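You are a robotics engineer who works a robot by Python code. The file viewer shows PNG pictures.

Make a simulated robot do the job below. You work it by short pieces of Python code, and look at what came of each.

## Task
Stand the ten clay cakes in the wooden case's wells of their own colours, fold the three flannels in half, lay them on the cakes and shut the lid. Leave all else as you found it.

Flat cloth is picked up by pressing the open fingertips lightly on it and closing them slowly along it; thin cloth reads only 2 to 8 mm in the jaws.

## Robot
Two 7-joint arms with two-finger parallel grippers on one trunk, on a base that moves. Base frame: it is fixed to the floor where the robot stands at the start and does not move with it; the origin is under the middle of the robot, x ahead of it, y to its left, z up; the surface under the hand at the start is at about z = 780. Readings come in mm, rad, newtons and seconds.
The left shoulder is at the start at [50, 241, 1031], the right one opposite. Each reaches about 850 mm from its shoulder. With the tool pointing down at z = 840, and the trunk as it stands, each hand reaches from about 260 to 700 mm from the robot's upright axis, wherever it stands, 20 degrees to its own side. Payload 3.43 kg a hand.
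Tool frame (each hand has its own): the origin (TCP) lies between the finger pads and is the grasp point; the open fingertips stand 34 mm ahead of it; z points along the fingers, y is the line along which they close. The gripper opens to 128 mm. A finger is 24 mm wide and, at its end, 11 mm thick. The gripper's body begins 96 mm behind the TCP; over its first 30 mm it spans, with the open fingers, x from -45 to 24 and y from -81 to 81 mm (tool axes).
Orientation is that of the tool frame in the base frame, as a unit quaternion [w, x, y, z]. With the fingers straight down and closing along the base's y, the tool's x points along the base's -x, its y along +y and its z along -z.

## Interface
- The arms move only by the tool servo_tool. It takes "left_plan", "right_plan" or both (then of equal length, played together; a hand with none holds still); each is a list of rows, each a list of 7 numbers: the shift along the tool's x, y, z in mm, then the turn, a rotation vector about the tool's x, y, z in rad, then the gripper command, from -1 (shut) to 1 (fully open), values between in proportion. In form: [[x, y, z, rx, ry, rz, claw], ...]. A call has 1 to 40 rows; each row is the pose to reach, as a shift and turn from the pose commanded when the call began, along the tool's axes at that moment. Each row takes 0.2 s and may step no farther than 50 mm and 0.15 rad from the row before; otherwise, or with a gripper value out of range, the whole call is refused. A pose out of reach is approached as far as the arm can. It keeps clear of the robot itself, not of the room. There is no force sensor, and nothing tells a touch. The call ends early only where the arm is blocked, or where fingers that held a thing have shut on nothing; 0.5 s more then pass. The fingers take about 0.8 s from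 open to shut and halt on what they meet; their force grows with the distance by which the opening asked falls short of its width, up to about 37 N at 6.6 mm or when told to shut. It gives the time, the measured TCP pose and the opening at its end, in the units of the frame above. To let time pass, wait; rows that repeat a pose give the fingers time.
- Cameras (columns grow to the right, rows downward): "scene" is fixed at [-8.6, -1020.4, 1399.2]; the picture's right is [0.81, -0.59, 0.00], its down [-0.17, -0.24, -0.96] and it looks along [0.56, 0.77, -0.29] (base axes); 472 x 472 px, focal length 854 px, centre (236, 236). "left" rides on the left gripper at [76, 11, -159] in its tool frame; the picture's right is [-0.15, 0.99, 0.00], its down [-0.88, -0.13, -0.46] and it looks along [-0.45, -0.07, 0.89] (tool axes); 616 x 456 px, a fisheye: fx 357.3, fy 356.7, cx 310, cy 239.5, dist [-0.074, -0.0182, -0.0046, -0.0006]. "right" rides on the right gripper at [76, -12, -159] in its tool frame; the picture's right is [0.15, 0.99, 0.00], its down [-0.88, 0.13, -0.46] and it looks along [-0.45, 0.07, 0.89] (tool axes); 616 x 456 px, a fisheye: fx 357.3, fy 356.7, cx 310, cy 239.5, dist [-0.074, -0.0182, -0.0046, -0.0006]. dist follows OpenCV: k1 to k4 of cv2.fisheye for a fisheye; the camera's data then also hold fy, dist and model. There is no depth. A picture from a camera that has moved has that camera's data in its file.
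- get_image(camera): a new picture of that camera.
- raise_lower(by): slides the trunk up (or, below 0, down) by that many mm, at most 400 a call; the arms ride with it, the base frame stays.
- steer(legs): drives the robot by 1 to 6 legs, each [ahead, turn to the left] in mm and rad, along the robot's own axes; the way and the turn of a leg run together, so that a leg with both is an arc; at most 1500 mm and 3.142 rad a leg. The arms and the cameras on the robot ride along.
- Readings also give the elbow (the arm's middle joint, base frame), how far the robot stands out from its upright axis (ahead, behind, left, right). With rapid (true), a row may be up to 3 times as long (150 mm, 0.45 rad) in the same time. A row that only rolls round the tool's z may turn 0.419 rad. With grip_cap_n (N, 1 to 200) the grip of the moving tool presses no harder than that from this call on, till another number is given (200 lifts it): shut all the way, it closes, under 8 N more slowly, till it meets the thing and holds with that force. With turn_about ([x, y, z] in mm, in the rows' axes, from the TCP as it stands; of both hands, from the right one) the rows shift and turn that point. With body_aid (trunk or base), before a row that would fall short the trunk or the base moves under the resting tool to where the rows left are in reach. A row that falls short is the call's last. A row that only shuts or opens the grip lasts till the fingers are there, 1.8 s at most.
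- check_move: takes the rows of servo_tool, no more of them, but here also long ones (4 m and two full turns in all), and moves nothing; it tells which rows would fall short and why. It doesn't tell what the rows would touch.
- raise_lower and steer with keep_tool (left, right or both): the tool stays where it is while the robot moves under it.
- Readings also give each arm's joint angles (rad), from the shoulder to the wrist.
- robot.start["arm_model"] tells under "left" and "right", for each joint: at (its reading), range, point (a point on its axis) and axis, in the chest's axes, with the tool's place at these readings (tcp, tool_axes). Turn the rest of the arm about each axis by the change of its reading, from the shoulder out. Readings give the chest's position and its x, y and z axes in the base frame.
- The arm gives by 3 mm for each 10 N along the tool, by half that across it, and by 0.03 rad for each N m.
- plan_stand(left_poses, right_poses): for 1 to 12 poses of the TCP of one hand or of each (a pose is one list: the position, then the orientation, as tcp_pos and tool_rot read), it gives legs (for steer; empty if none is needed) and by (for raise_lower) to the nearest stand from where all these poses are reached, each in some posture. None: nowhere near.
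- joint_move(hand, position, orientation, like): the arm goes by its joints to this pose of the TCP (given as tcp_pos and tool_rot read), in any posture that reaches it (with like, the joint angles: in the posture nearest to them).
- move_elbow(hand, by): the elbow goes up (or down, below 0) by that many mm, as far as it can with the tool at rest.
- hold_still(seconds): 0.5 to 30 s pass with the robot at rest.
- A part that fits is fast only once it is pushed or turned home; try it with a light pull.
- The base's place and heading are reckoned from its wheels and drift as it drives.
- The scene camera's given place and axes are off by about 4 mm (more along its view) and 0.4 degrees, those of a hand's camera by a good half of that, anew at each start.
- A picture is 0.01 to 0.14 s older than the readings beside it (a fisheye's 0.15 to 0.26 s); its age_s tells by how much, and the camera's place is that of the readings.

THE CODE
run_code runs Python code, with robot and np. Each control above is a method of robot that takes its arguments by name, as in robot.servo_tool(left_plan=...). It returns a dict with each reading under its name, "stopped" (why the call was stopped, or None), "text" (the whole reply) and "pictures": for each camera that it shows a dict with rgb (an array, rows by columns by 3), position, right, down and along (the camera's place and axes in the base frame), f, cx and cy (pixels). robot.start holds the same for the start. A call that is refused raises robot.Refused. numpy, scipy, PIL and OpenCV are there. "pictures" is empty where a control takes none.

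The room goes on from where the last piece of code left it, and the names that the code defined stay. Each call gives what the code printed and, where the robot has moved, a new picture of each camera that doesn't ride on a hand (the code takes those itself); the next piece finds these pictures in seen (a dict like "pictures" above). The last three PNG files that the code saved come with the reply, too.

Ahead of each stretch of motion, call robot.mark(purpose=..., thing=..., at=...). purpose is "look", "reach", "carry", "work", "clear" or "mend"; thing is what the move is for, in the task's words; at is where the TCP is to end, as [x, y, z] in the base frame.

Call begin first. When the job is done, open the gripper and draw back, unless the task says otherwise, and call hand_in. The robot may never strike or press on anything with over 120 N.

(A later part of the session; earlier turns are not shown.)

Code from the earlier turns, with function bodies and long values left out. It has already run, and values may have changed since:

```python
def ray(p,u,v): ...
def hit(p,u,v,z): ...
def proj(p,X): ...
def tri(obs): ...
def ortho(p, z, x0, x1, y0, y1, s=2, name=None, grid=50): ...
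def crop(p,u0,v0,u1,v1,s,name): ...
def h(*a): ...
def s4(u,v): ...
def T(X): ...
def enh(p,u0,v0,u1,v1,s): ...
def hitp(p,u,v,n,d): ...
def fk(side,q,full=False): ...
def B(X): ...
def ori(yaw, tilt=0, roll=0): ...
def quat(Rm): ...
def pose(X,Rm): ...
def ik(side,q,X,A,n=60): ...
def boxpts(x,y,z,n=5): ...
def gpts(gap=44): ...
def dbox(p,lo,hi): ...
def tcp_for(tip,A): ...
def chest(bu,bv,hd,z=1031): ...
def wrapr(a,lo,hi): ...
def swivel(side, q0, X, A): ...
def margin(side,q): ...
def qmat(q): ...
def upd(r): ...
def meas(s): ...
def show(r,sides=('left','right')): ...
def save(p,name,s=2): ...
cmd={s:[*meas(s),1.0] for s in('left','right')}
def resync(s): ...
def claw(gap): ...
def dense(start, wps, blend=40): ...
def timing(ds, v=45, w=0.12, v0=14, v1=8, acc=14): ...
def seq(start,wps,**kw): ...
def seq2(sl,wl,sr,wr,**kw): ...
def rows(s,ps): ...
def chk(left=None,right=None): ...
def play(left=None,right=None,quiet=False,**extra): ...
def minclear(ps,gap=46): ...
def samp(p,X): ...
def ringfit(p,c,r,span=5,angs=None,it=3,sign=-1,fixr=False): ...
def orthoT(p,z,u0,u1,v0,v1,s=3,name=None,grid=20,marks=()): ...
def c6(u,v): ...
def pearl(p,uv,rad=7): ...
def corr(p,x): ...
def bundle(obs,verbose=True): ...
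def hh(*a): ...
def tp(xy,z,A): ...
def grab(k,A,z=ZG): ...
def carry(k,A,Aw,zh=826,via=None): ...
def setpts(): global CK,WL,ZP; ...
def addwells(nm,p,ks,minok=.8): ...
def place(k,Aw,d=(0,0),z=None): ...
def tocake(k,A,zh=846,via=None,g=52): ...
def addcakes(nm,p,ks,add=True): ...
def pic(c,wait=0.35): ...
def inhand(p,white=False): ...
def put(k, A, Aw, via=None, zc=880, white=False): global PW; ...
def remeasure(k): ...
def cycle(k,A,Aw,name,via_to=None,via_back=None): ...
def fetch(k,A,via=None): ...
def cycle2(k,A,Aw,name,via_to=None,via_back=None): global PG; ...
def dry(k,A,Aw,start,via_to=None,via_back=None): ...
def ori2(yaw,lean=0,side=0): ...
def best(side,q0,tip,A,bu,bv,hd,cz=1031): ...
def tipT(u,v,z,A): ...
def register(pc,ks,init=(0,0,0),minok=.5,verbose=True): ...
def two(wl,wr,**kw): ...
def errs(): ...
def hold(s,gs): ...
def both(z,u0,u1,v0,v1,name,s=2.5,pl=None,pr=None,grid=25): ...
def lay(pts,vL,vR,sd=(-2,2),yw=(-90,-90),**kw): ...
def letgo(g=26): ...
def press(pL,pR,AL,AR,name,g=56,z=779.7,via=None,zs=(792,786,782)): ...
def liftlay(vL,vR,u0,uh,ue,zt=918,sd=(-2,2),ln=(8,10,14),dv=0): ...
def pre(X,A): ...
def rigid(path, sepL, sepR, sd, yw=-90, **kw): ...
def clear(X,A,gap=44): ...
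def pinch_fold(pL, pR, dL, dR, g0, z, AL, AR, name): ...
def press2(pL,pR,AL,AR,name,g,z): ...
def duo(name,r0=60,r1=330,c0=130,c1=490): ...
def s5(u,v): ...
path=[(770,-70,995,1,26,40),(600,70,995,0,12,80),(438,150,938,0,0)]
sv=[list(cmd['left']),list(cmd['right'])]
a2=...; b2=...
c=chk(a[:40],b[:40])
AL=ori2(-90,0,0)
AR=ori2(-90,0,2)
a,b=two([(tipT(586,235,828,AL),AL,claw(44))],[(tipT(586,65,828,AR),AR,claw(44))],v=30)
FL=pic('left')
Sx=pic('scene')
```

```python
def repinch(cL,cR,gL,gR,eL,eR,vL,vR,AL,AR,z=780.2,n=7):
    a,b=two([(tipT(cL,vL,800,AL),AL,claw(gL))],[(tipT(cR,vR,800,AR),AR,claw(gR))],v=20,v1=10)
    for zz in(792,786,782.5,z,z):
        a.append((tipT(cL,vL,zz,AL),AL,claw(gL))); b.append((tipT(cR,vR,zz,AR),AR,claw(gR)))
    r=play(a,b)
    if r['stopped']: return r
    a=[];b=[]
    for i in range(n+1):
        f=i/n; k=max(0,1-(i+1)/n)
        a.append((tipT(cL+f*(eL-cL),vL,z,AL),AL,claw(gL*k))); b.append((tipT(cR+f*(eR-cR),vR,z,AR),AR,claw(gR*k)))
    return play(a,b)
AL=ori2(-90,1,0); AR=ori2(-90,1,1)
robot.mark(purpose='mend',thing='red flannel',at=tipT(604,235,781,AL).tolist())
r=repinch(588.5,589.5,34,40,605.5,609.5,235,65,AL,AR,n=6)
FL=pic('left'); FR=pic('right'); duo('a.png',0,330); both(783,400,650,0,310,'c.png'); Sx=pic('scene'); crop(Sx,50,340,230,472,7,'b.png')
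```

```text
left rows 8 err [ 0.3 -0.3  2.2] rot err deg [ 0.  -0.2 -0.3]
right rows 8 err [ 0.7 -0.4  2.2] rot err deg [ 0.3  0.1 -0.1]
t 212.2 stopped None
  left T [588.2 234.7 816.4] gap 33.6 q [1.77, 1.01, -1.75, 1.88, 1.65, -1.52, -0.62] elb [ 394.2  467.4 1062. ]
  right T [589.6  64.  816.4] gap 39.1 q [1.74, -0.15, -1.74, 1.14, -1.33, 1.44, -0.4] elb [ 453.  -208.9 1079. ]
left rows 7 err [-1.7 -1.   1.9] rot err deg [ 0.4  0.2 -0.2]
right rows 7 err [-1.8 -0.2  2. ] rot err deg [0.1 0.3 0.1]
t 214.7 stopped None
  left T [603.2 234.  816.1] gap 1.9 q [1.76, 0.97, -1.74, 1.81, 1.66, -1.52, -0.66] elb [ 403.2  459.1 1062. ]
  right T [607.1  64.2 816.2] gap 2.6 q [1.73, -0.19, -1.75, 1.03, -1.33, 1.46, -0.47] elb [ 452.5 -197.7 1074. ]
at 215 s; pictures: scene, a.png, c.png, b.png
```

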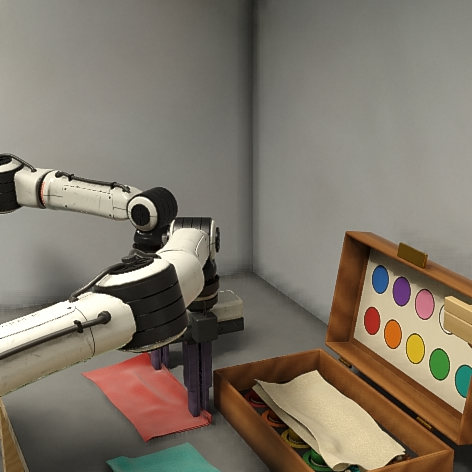

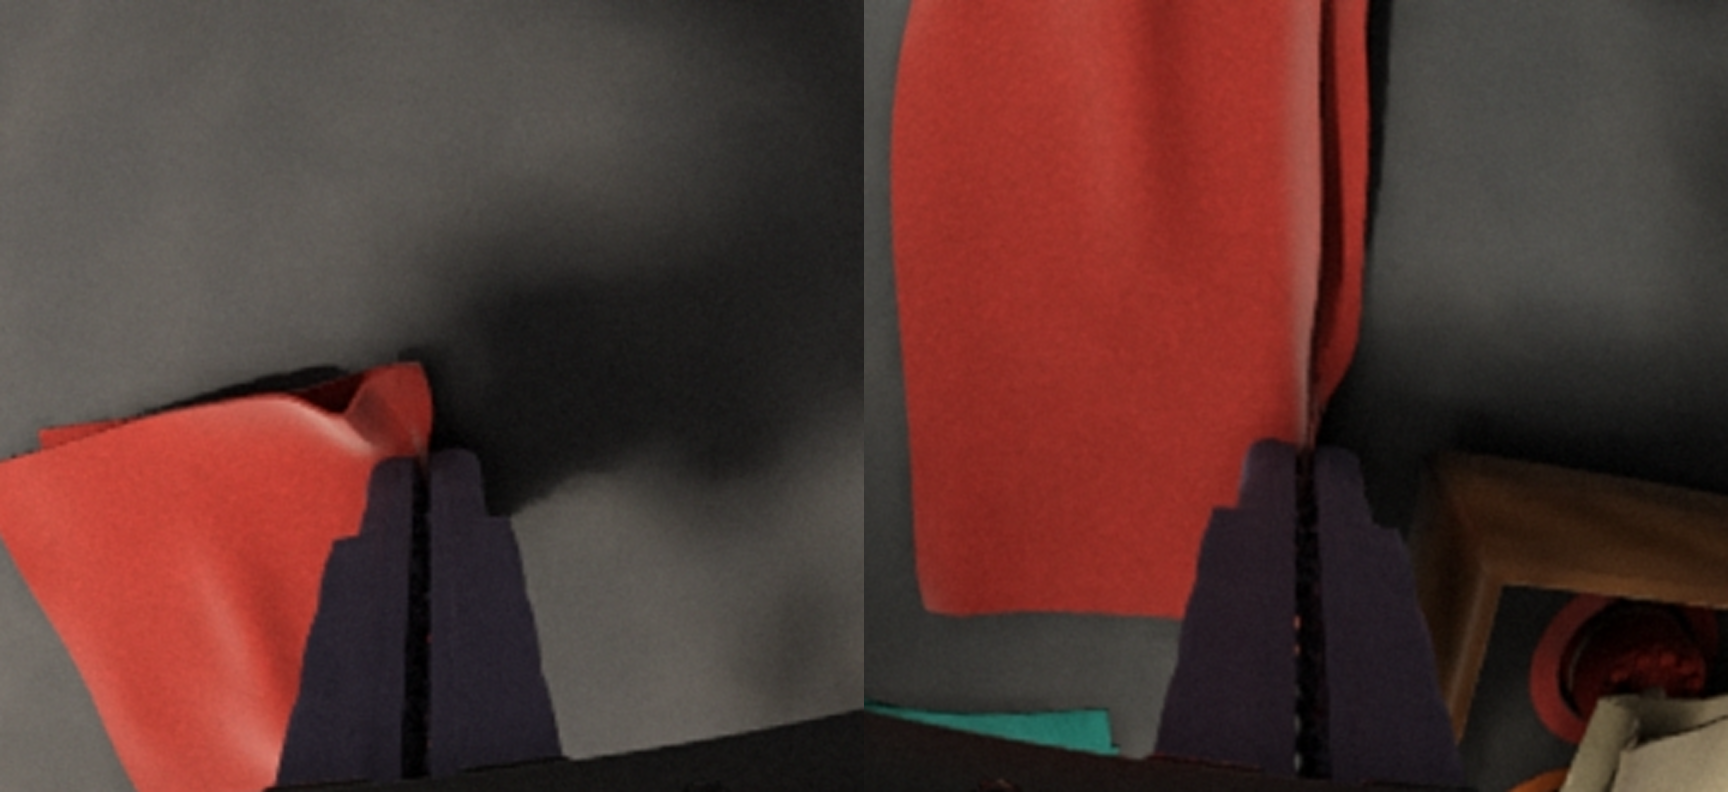

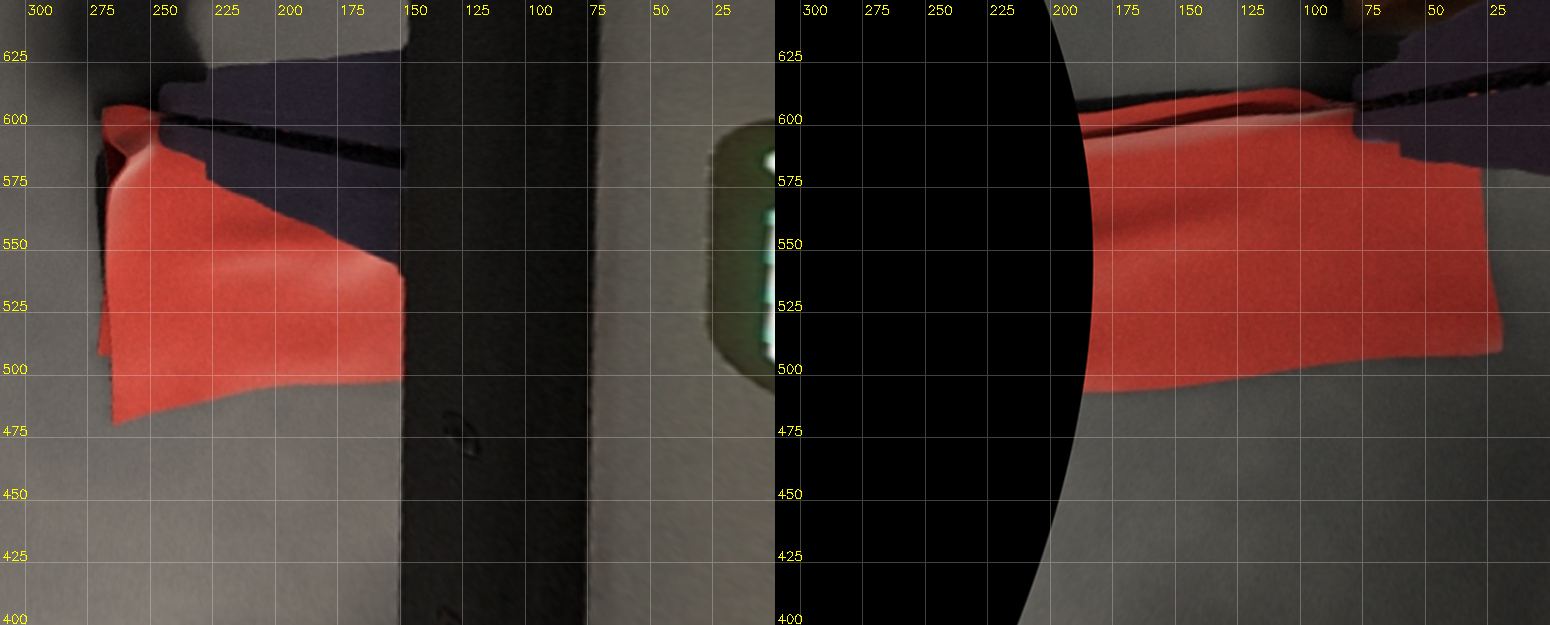

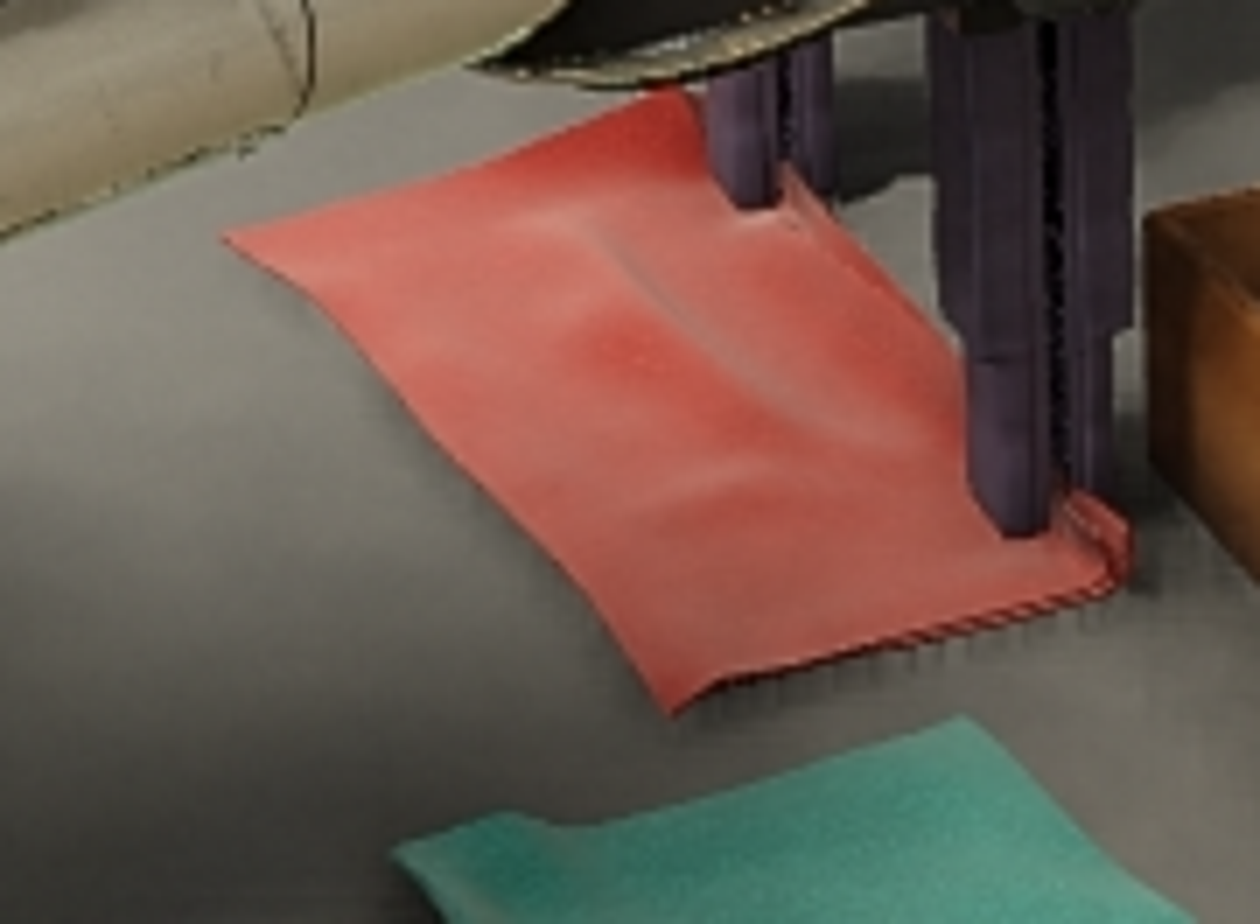

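```python
z=780.2
ps=[(tipT(u,235,zz,AL),AL,claw(g)) for u,zz,g in[(604,786,8),(601,787,19),(596,787,19),(595,785,19),(595,782,19),(595,z,19),(595,z,19),(595,z,13),(599,z,7),(602,z,0),(605,z,0)]]
r=play(left=ps)
FL=pic('left'); FR=pic('right'); duo('a.png',0,330); both(783,400,650,0,310,'c.png')
```

```text
left rows 11 err [-1.3 -0.9  1.9] rot err deg [-0.   0.2 -0.1]
t 217.9 stopped None
  left T [603.1 234.1 816.1] gap 2.4 q [1.75, 0.98, -1.73, 1.81, 1.66, -1.53, -0.66] elb [ 402.   459.9 1060. ]
at 218 s; pictures: scene, a.png, c.png
```

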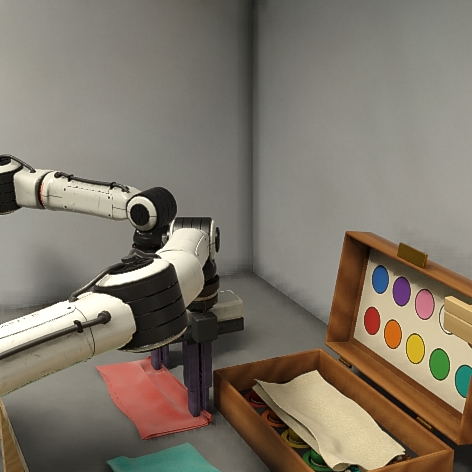

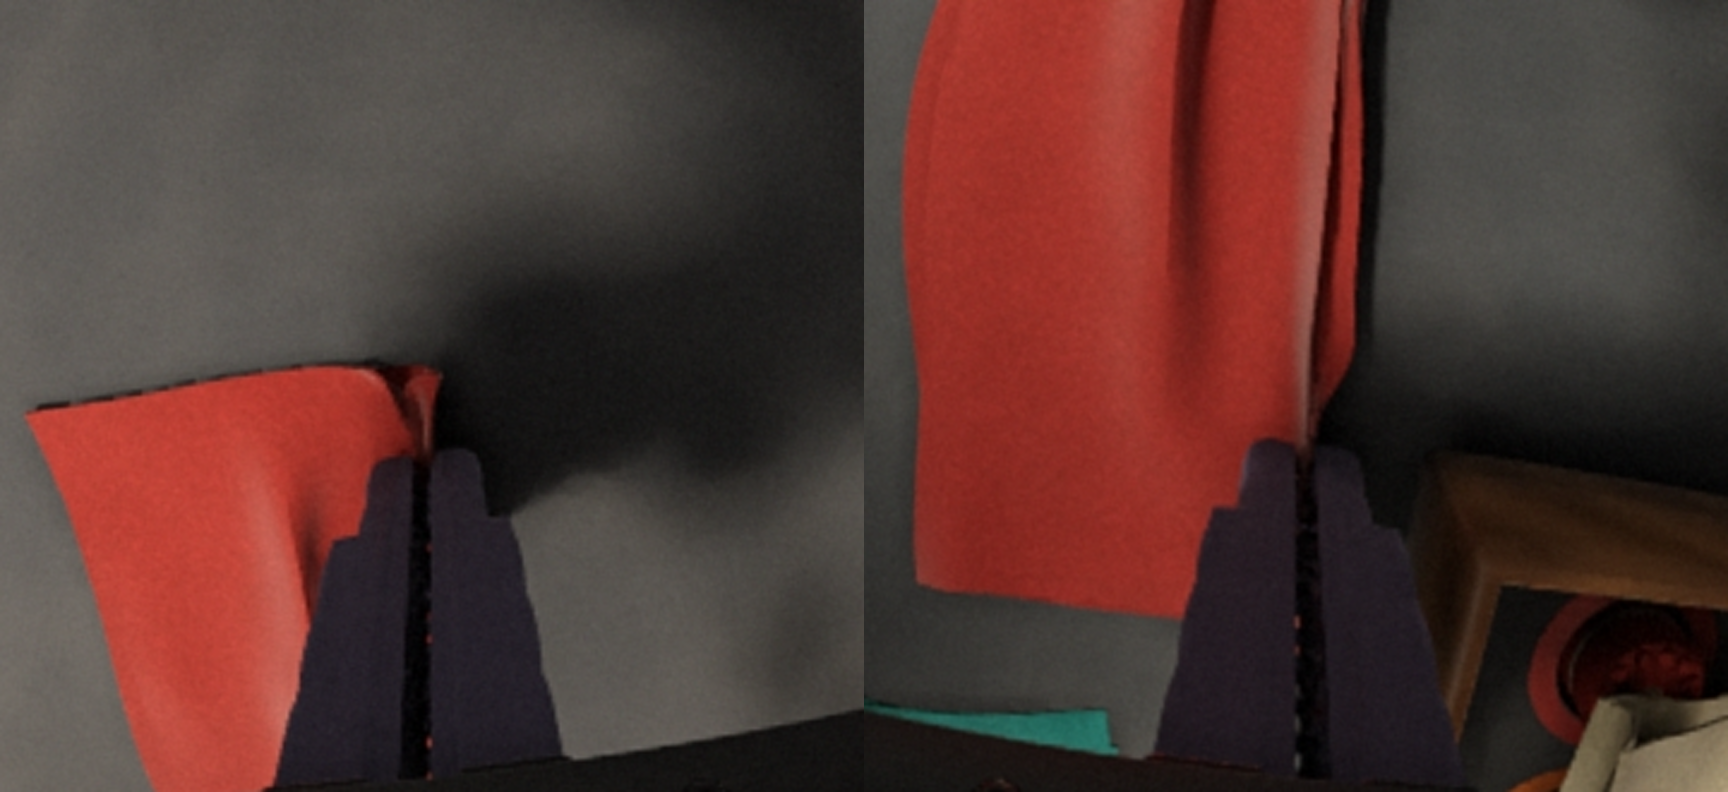

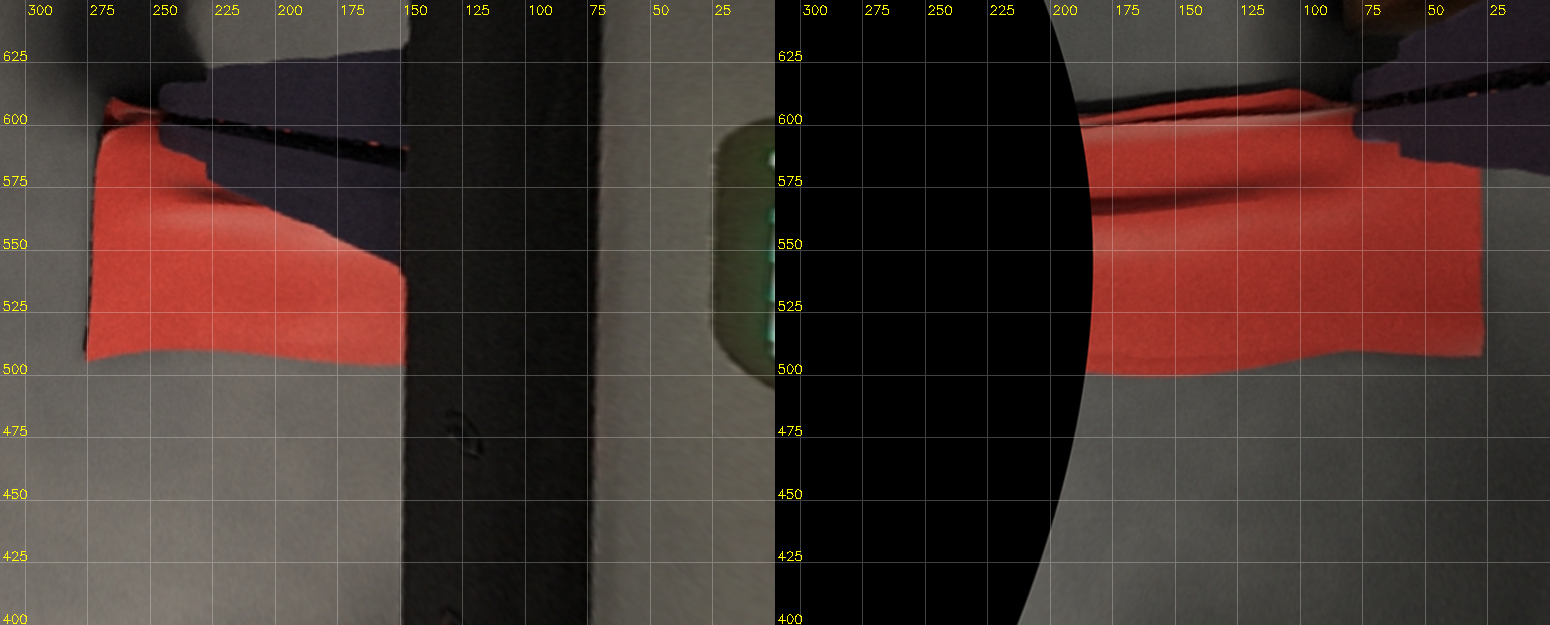

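```python
def tocase(p0,hd0,sep,sd,vm,zend,name,ue=690,zc=962,u_mid=None,v_mid=None):
    path=[(p0[0],p0[1],zc-5,hd0,4,45),(797,vm-3,zc-8,1,30)]
    if u_mid: path.insert(1,(u_mid,v_mid,zc+5,1,18,60))
    a,b=rigid(path,(0,sep,0),(0,-sep,0),sd,v=30,v0=8,v1=4,acc=6)
    sv=[list(cmd['left']),list(cmd['right'])]; cmd['left']=list(a[-1]); cmd['right']=list(b[-1])
    a2,b2=rigid([(ue+100,vm-3,zend+92,1,30,12),(ue+10,vm,zend+5,1,32,15),(ue,vm,zend,1,32)],(0,sep,0),(0,-sep,0),sd,v=17,v0=8,v1=5,acc=6)
    cmd['left'],cmd['right']=sv
    a=a+[a[-1]]+a2; b=b+[b[-1]]+b2
    c=chk(a[:40],b[:40]); print(len(a),minclear(a[3:],4),minclear(b[3:],4),clear(*a[-1][:2],22),clear(*b[-1][:2],22))
    if 'every row' not in c['text']: return None
    robot.mark(purpose='carry',thing=name,at=a[-1][0].tolist())
    return play(a,b)
r=tocase((603,149),1.3,85.2,(0,1),-88,830,'red flannel',u_mid=700,v_mid=25)
FL=pic('left'); FR=pic('right'); save(FL,'a.png'); save(FR,'b.png'); both(818,620,840,-270,100,'c.png',s=2.2)
```

```text
every row is in reach
35 {'left': 261, 'back': 131, 'lid': 43, 'case': 18} {'left': 434, 'back': 128, 'lid': 40, 'case': 20} {'left': 500, 'back': 231, 'lid': 122, 'case': 9} {'left': 674, 'back': 228, 'lid': 119, 'case': 11}
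left rows 35 err [ 0.1 -0.4  0.5] rot err deg [0.4 0.2 0. ]
right rows 35 err [ 0.2 -0.7 -0.1] rot err deg [0.2 0.2 0.1]
t 225.4 stopped None
  left T [670.6  -3.5 859.3] gap 2.4 q [1.84, 0.32, -1.79, 1.72, 1.24, -1.38, -0.01] elb [ 490.   284.8 1105. ]
  right T [ 673.7 -174.8  858.7] gap 2.6 q [1.89, 0.6, -1.87, 1.82, -1.86, 1.13, -0.38] elb [ 387.5 -431.3 1106. ]
at 225 s; pictures: scene, a.png, b.png, c.png
```

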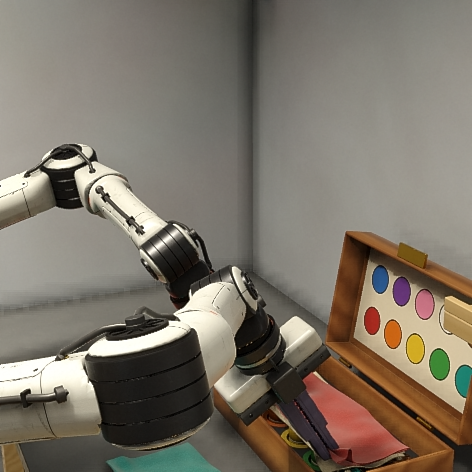

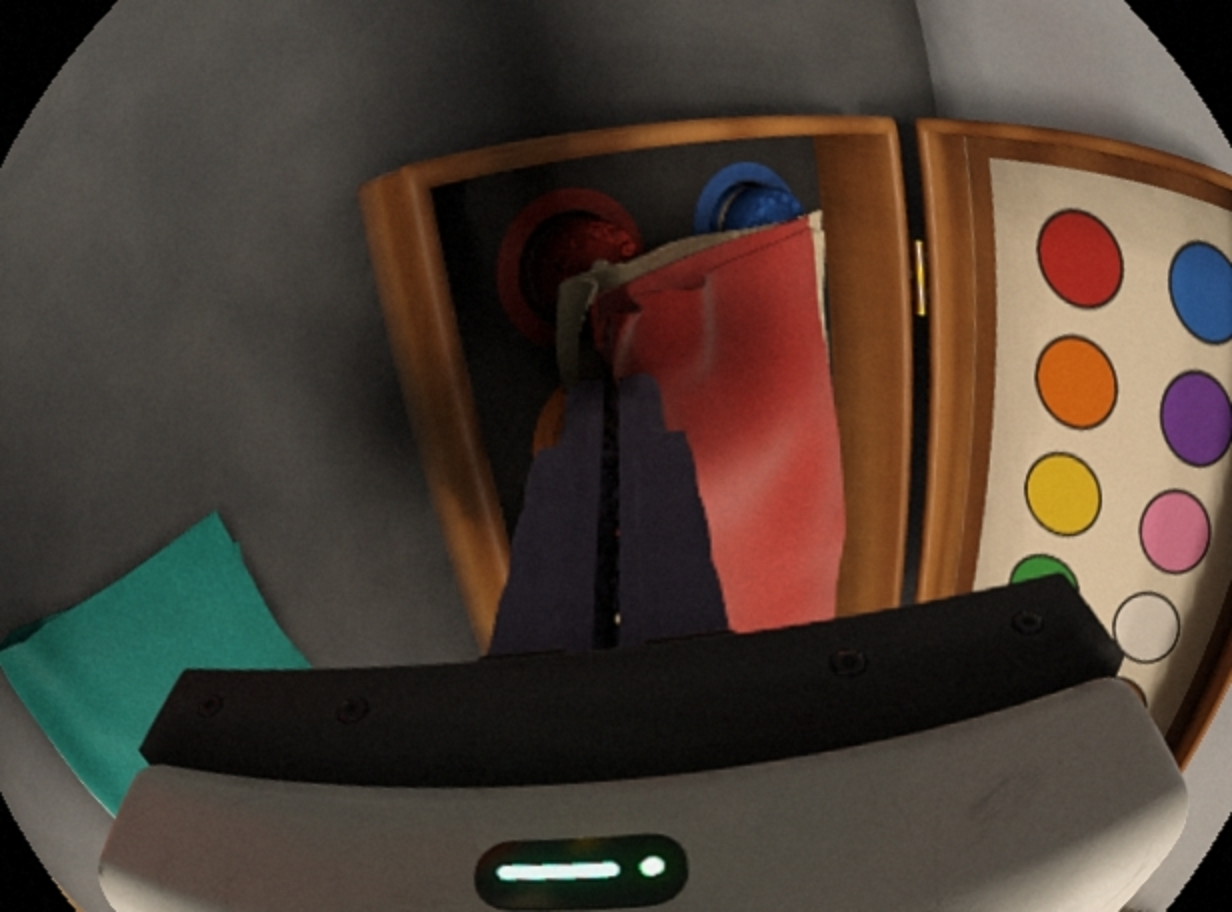

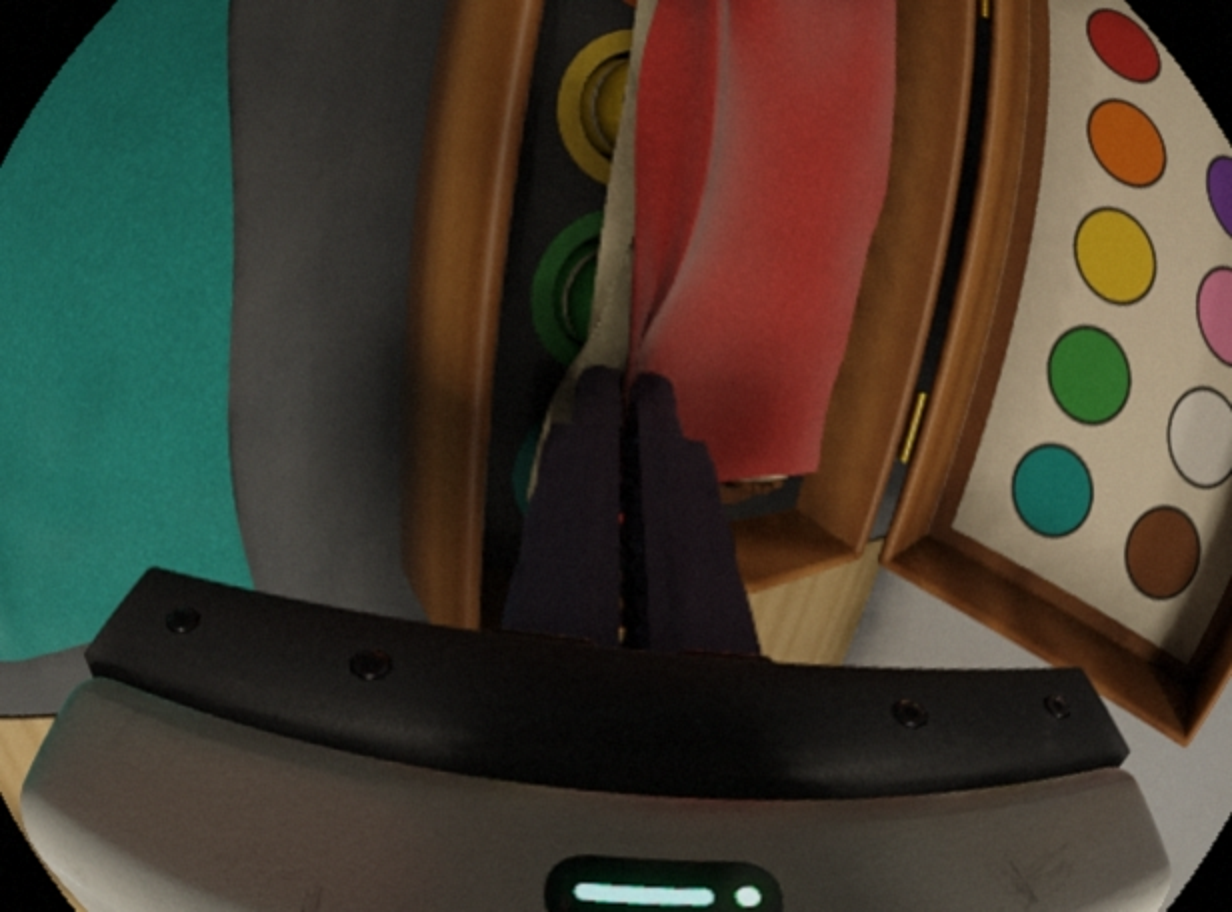

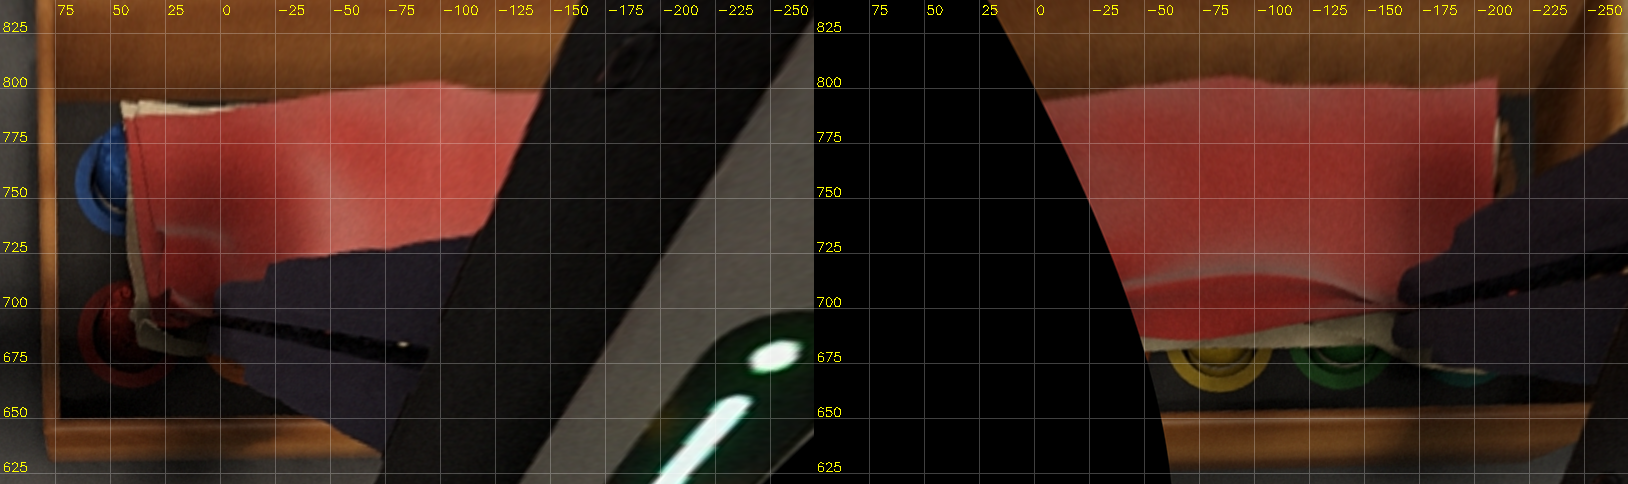

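```python
robot.mark(purpose='clear',thing='red flannel',at=(cmd['left'][0]+B([-22,0,62])).tolist())
letgo(22)
Xl,Al,_=cmd['left'];Xr,Ar,_=cmd['right']
AL=ori2(-90,-1,0); AR=ori2(-90,-1,1); G=claw(28)
wl=[(Xl+B([-22,0,62]),Al,claw(22),25),(tipT(560,-35,880,AL),ori2(-90,12,0),G,50),(tipT(460,-56,835,AL),AL,G)]; wr=[(Xr+B([-22,0,62]),Ar,claw(22),25),(tipT(560,-205,880,AR),ori2(-90,12,1),G,50),(tipT(462,-226,835,AR),AR,claw(32))]
a,b=two(wl,wr,v=38); c=chk(a,b); print(minclear(a,None),minclear(b,None))
if 'every row' in c['text']:
    robot.mark(purpose='reach',thing='teal flannel',at=a[-1][0].tolist())
    r=play(a,b)
    FL=pic('left'); FR=pic('right'); save(FL,'a.png'); save(FR,'b.png'); both(784,400,650,-290,20,'c.png')
```

```text
every row is in reach
{'left': 500, 'back': 236, 'lid': 129, 'case': 13} {'left': 674, 'back': 233, 'lid': 126, 'case': 15}
left rows 10 err [-0.2 -0.4  0. ] rot err deg [ 0.1  0.  -0. ]
right rows 10 err [ 0.2 -0.1  0.3] rot err deg [-0.2 -0.1 -0.1]
t 228.7 stopped None
  left T [460.4 -56.4 869. ] gap 27.4 q [1.83, 0.19, -1.58, 1.83, 1.84, -1.54, 0.16] elb [ 494.2  242.7 1108. ]
  right T [ 462.8 -226.7  869.3] gap 30.7 q [2.02, 0.88, -1.81, 2.14, -1.26, 1.51, -0.45] elb [ 320.2 -492.4 1117. ]
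at 229 s; pictures: scene, a.png, b.png, c.png
```

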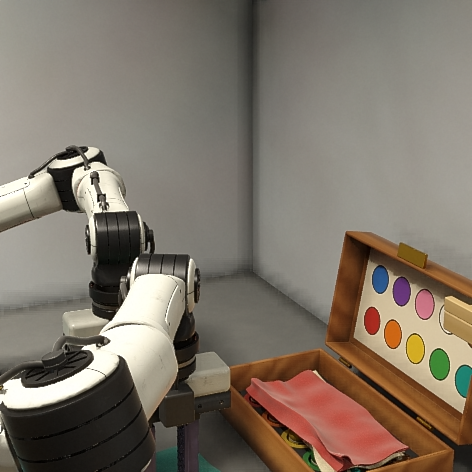

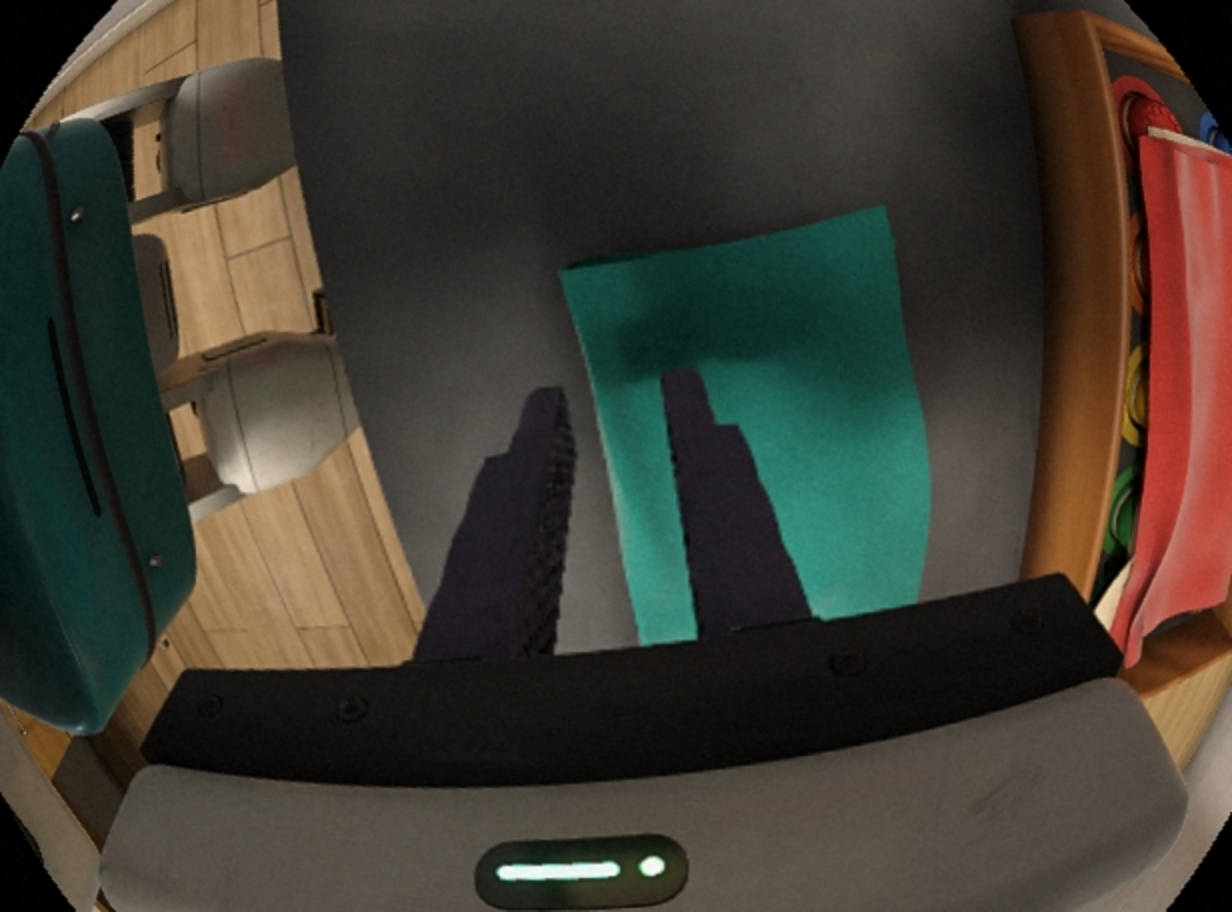

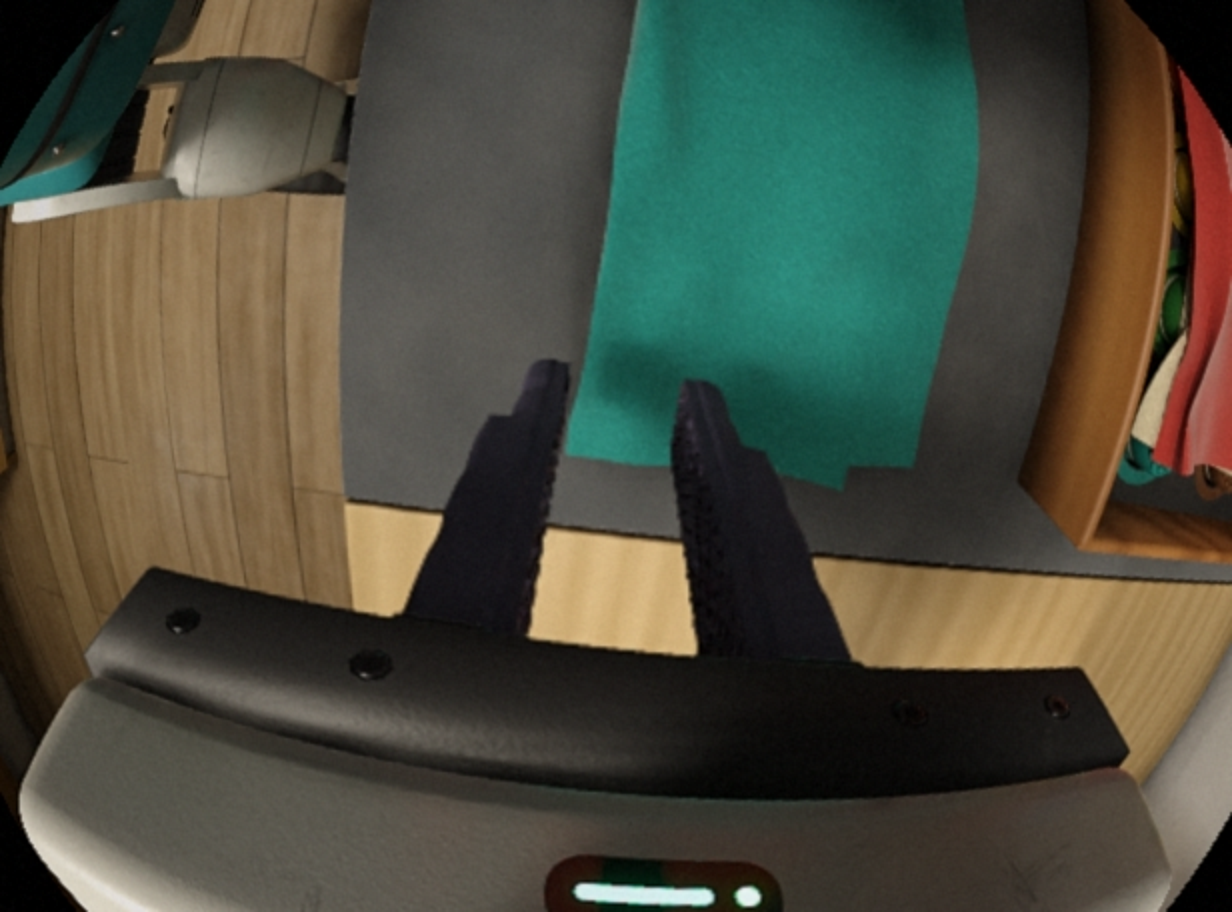

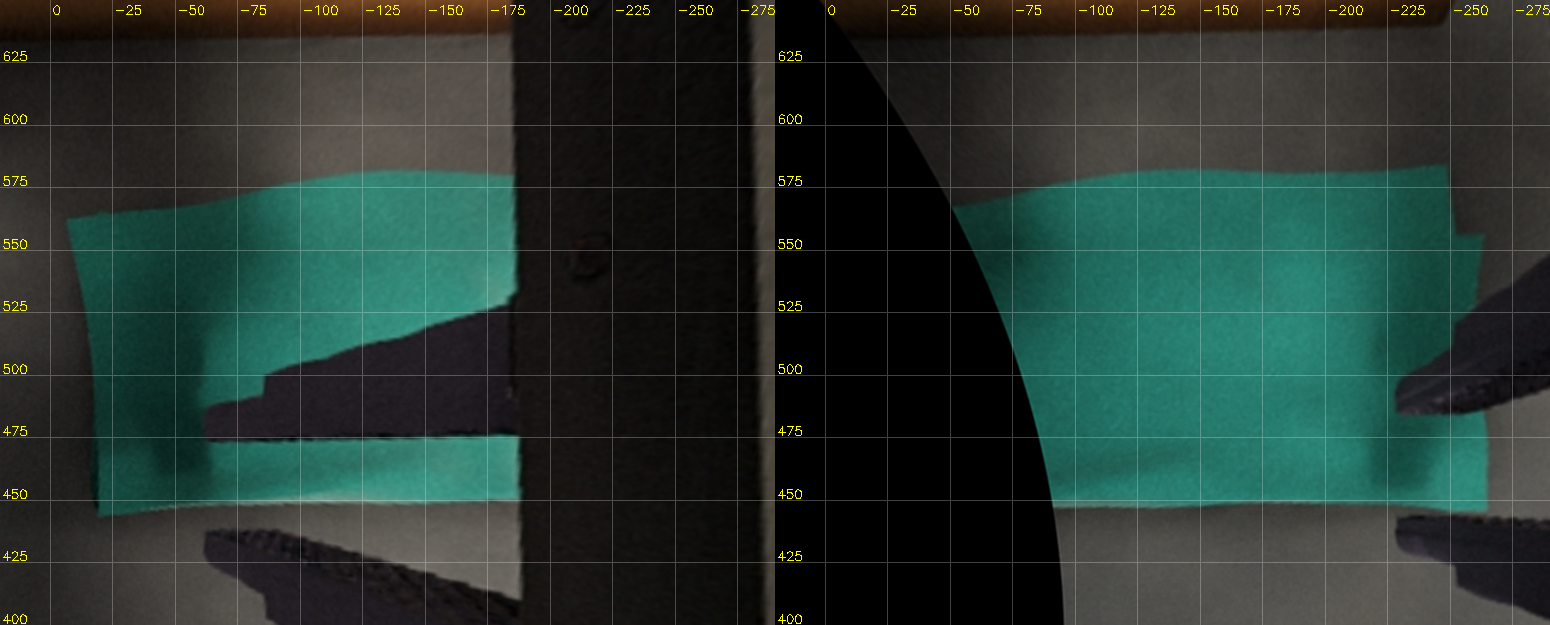

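```python
z=780.3; vL,vR=-56,-226; gL,gR=26,38
robot.mark(purpose='reach',thing='teal flannel',at=tipT(455,vL,781,AL).tolist())
a,b=two([(tipT(451,vL,800,AL),AL,claw(gL))],[(tipT(466,vR,800,AR),AR,claw(gR))],v=20,v1=10)
for zz in(792,786,782.5,z):
    a.append((tipT(451,vL,zz,AL),AL,claw(gL))); b.append((tipT(466,vR,zz,AR),AR,claw(gR)))
for u in(453,458,464,468.5):
    a.append((tipT(u,vL,z,AL),AL,claw(gL))); b.append(b[-1])
r=play(a,b)
FL=pic('left'); FR=pic('right'); duo('a.png',0,330); both(783,400,650,-290,20,'c.png')
```

```text
left rows 11 err [-0.8 -0.5  1.9] rot err deg [-0.   0.1 -0. ]
right rows 11 err [-0.3  0.3  2.1] rot err deg [-0.2 -0.2 -0.1]
t 231.4 stopped None
  left T [468.3 -56.5 816.2] gap 27.1 q [1.73, 0.19, -1.66, 1.83, 1.73, -1.47, 0.15] elb [ 500.5  242.1 1078. ]
  right T [ 466.3 -226.3  816.4] gap 36.5 q [1.9, 0.88, -1.87, 2.16, -1.4, 1.41, -0.43] elb [ 329.4 -492.4 1094. ]
at 231 s; pictures: scene, a.png, c.png
```

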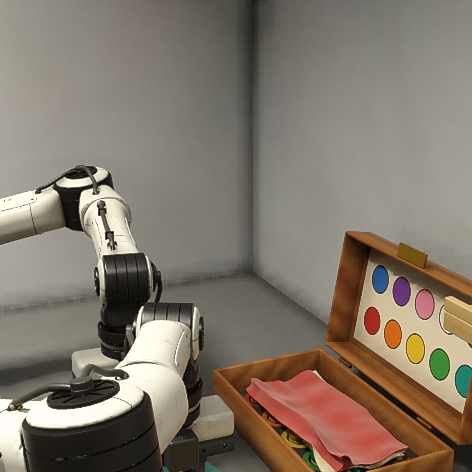

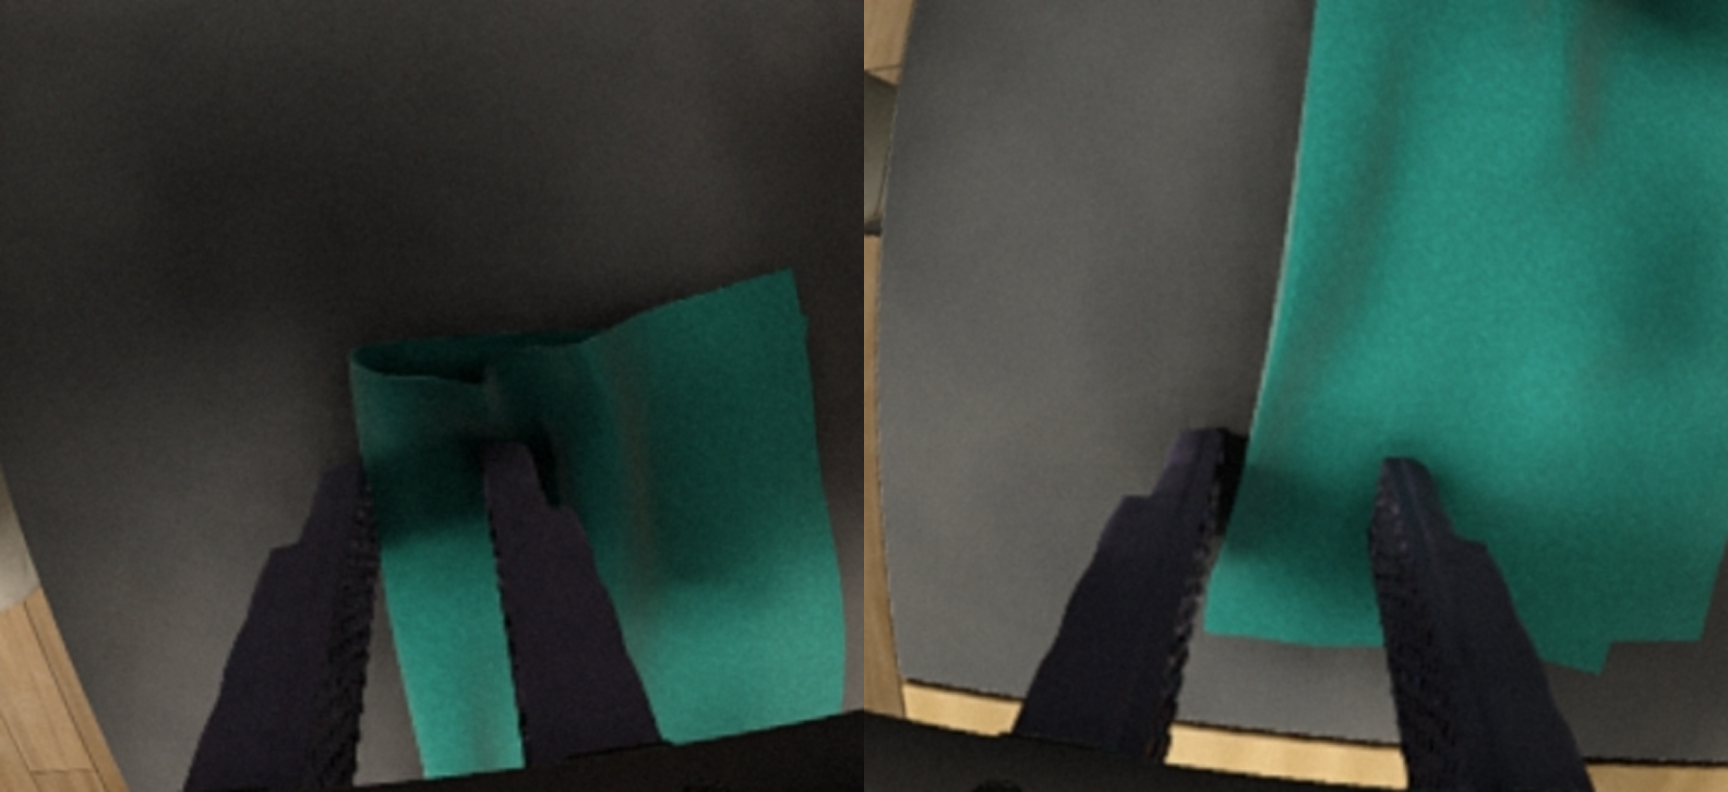

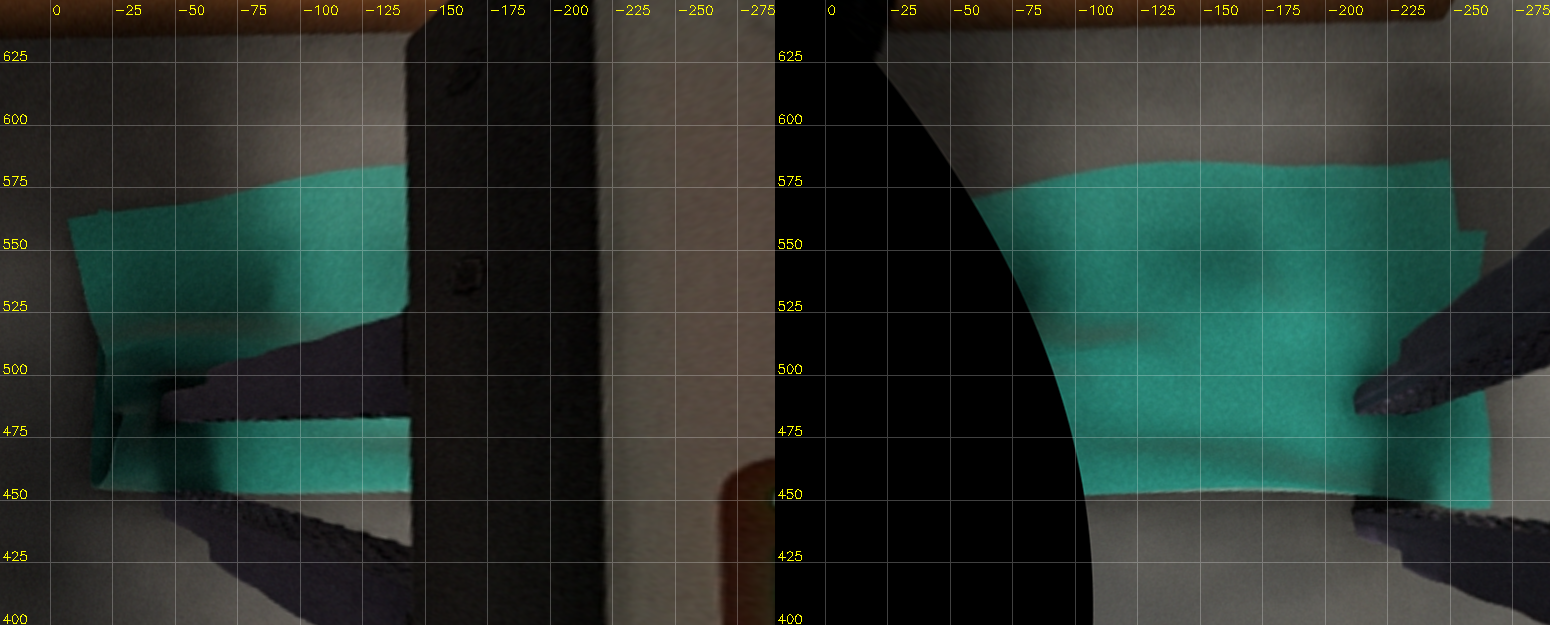

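```python
n=6; a=[];b=[]
for i in range(n+1):
    f=i/n; k=max(0,1-(i+1)/n)
    a.append((tipT(467.5+f*(454.5-467.5),vL,z,AL),AL,claw(gL*k if gL*k>5 else 0))); b.append((tipT(466+f*(449-466),vR,z,AR),AR,claw(gR*k)))
r=play(a,b)
FL=pic('left'); FR=pic('right'); duo('a.png',0,330); both(783,400,650,-290,20,'c.png')
```

```text
left rows 7 err [ 1.6 -0.7  1.8] rot err deg [-0.3 -0.2  0.2]
right rows 7 err [2.  0.3 1.9] rot err deg [-0.1 -0.6  0.2]
t 233.8 stopped None
  left T [456.7 -56.7 816.1] gap 2.2 q [1.74, 0.18, -1.65, 1.88, 1.72, -1.47, 0.2] elb [ 499.7  240.9 1079. ]
  right T [ 451.6 -226.3  816.2] gap 6.7 q [1.91, 0.91, -1.87, 2.23, -1.41, 1.41, -0.39] elb [ 321.5 -498.2 1092. ]
at 234 s; pictures: scene, a.png, c.png
```

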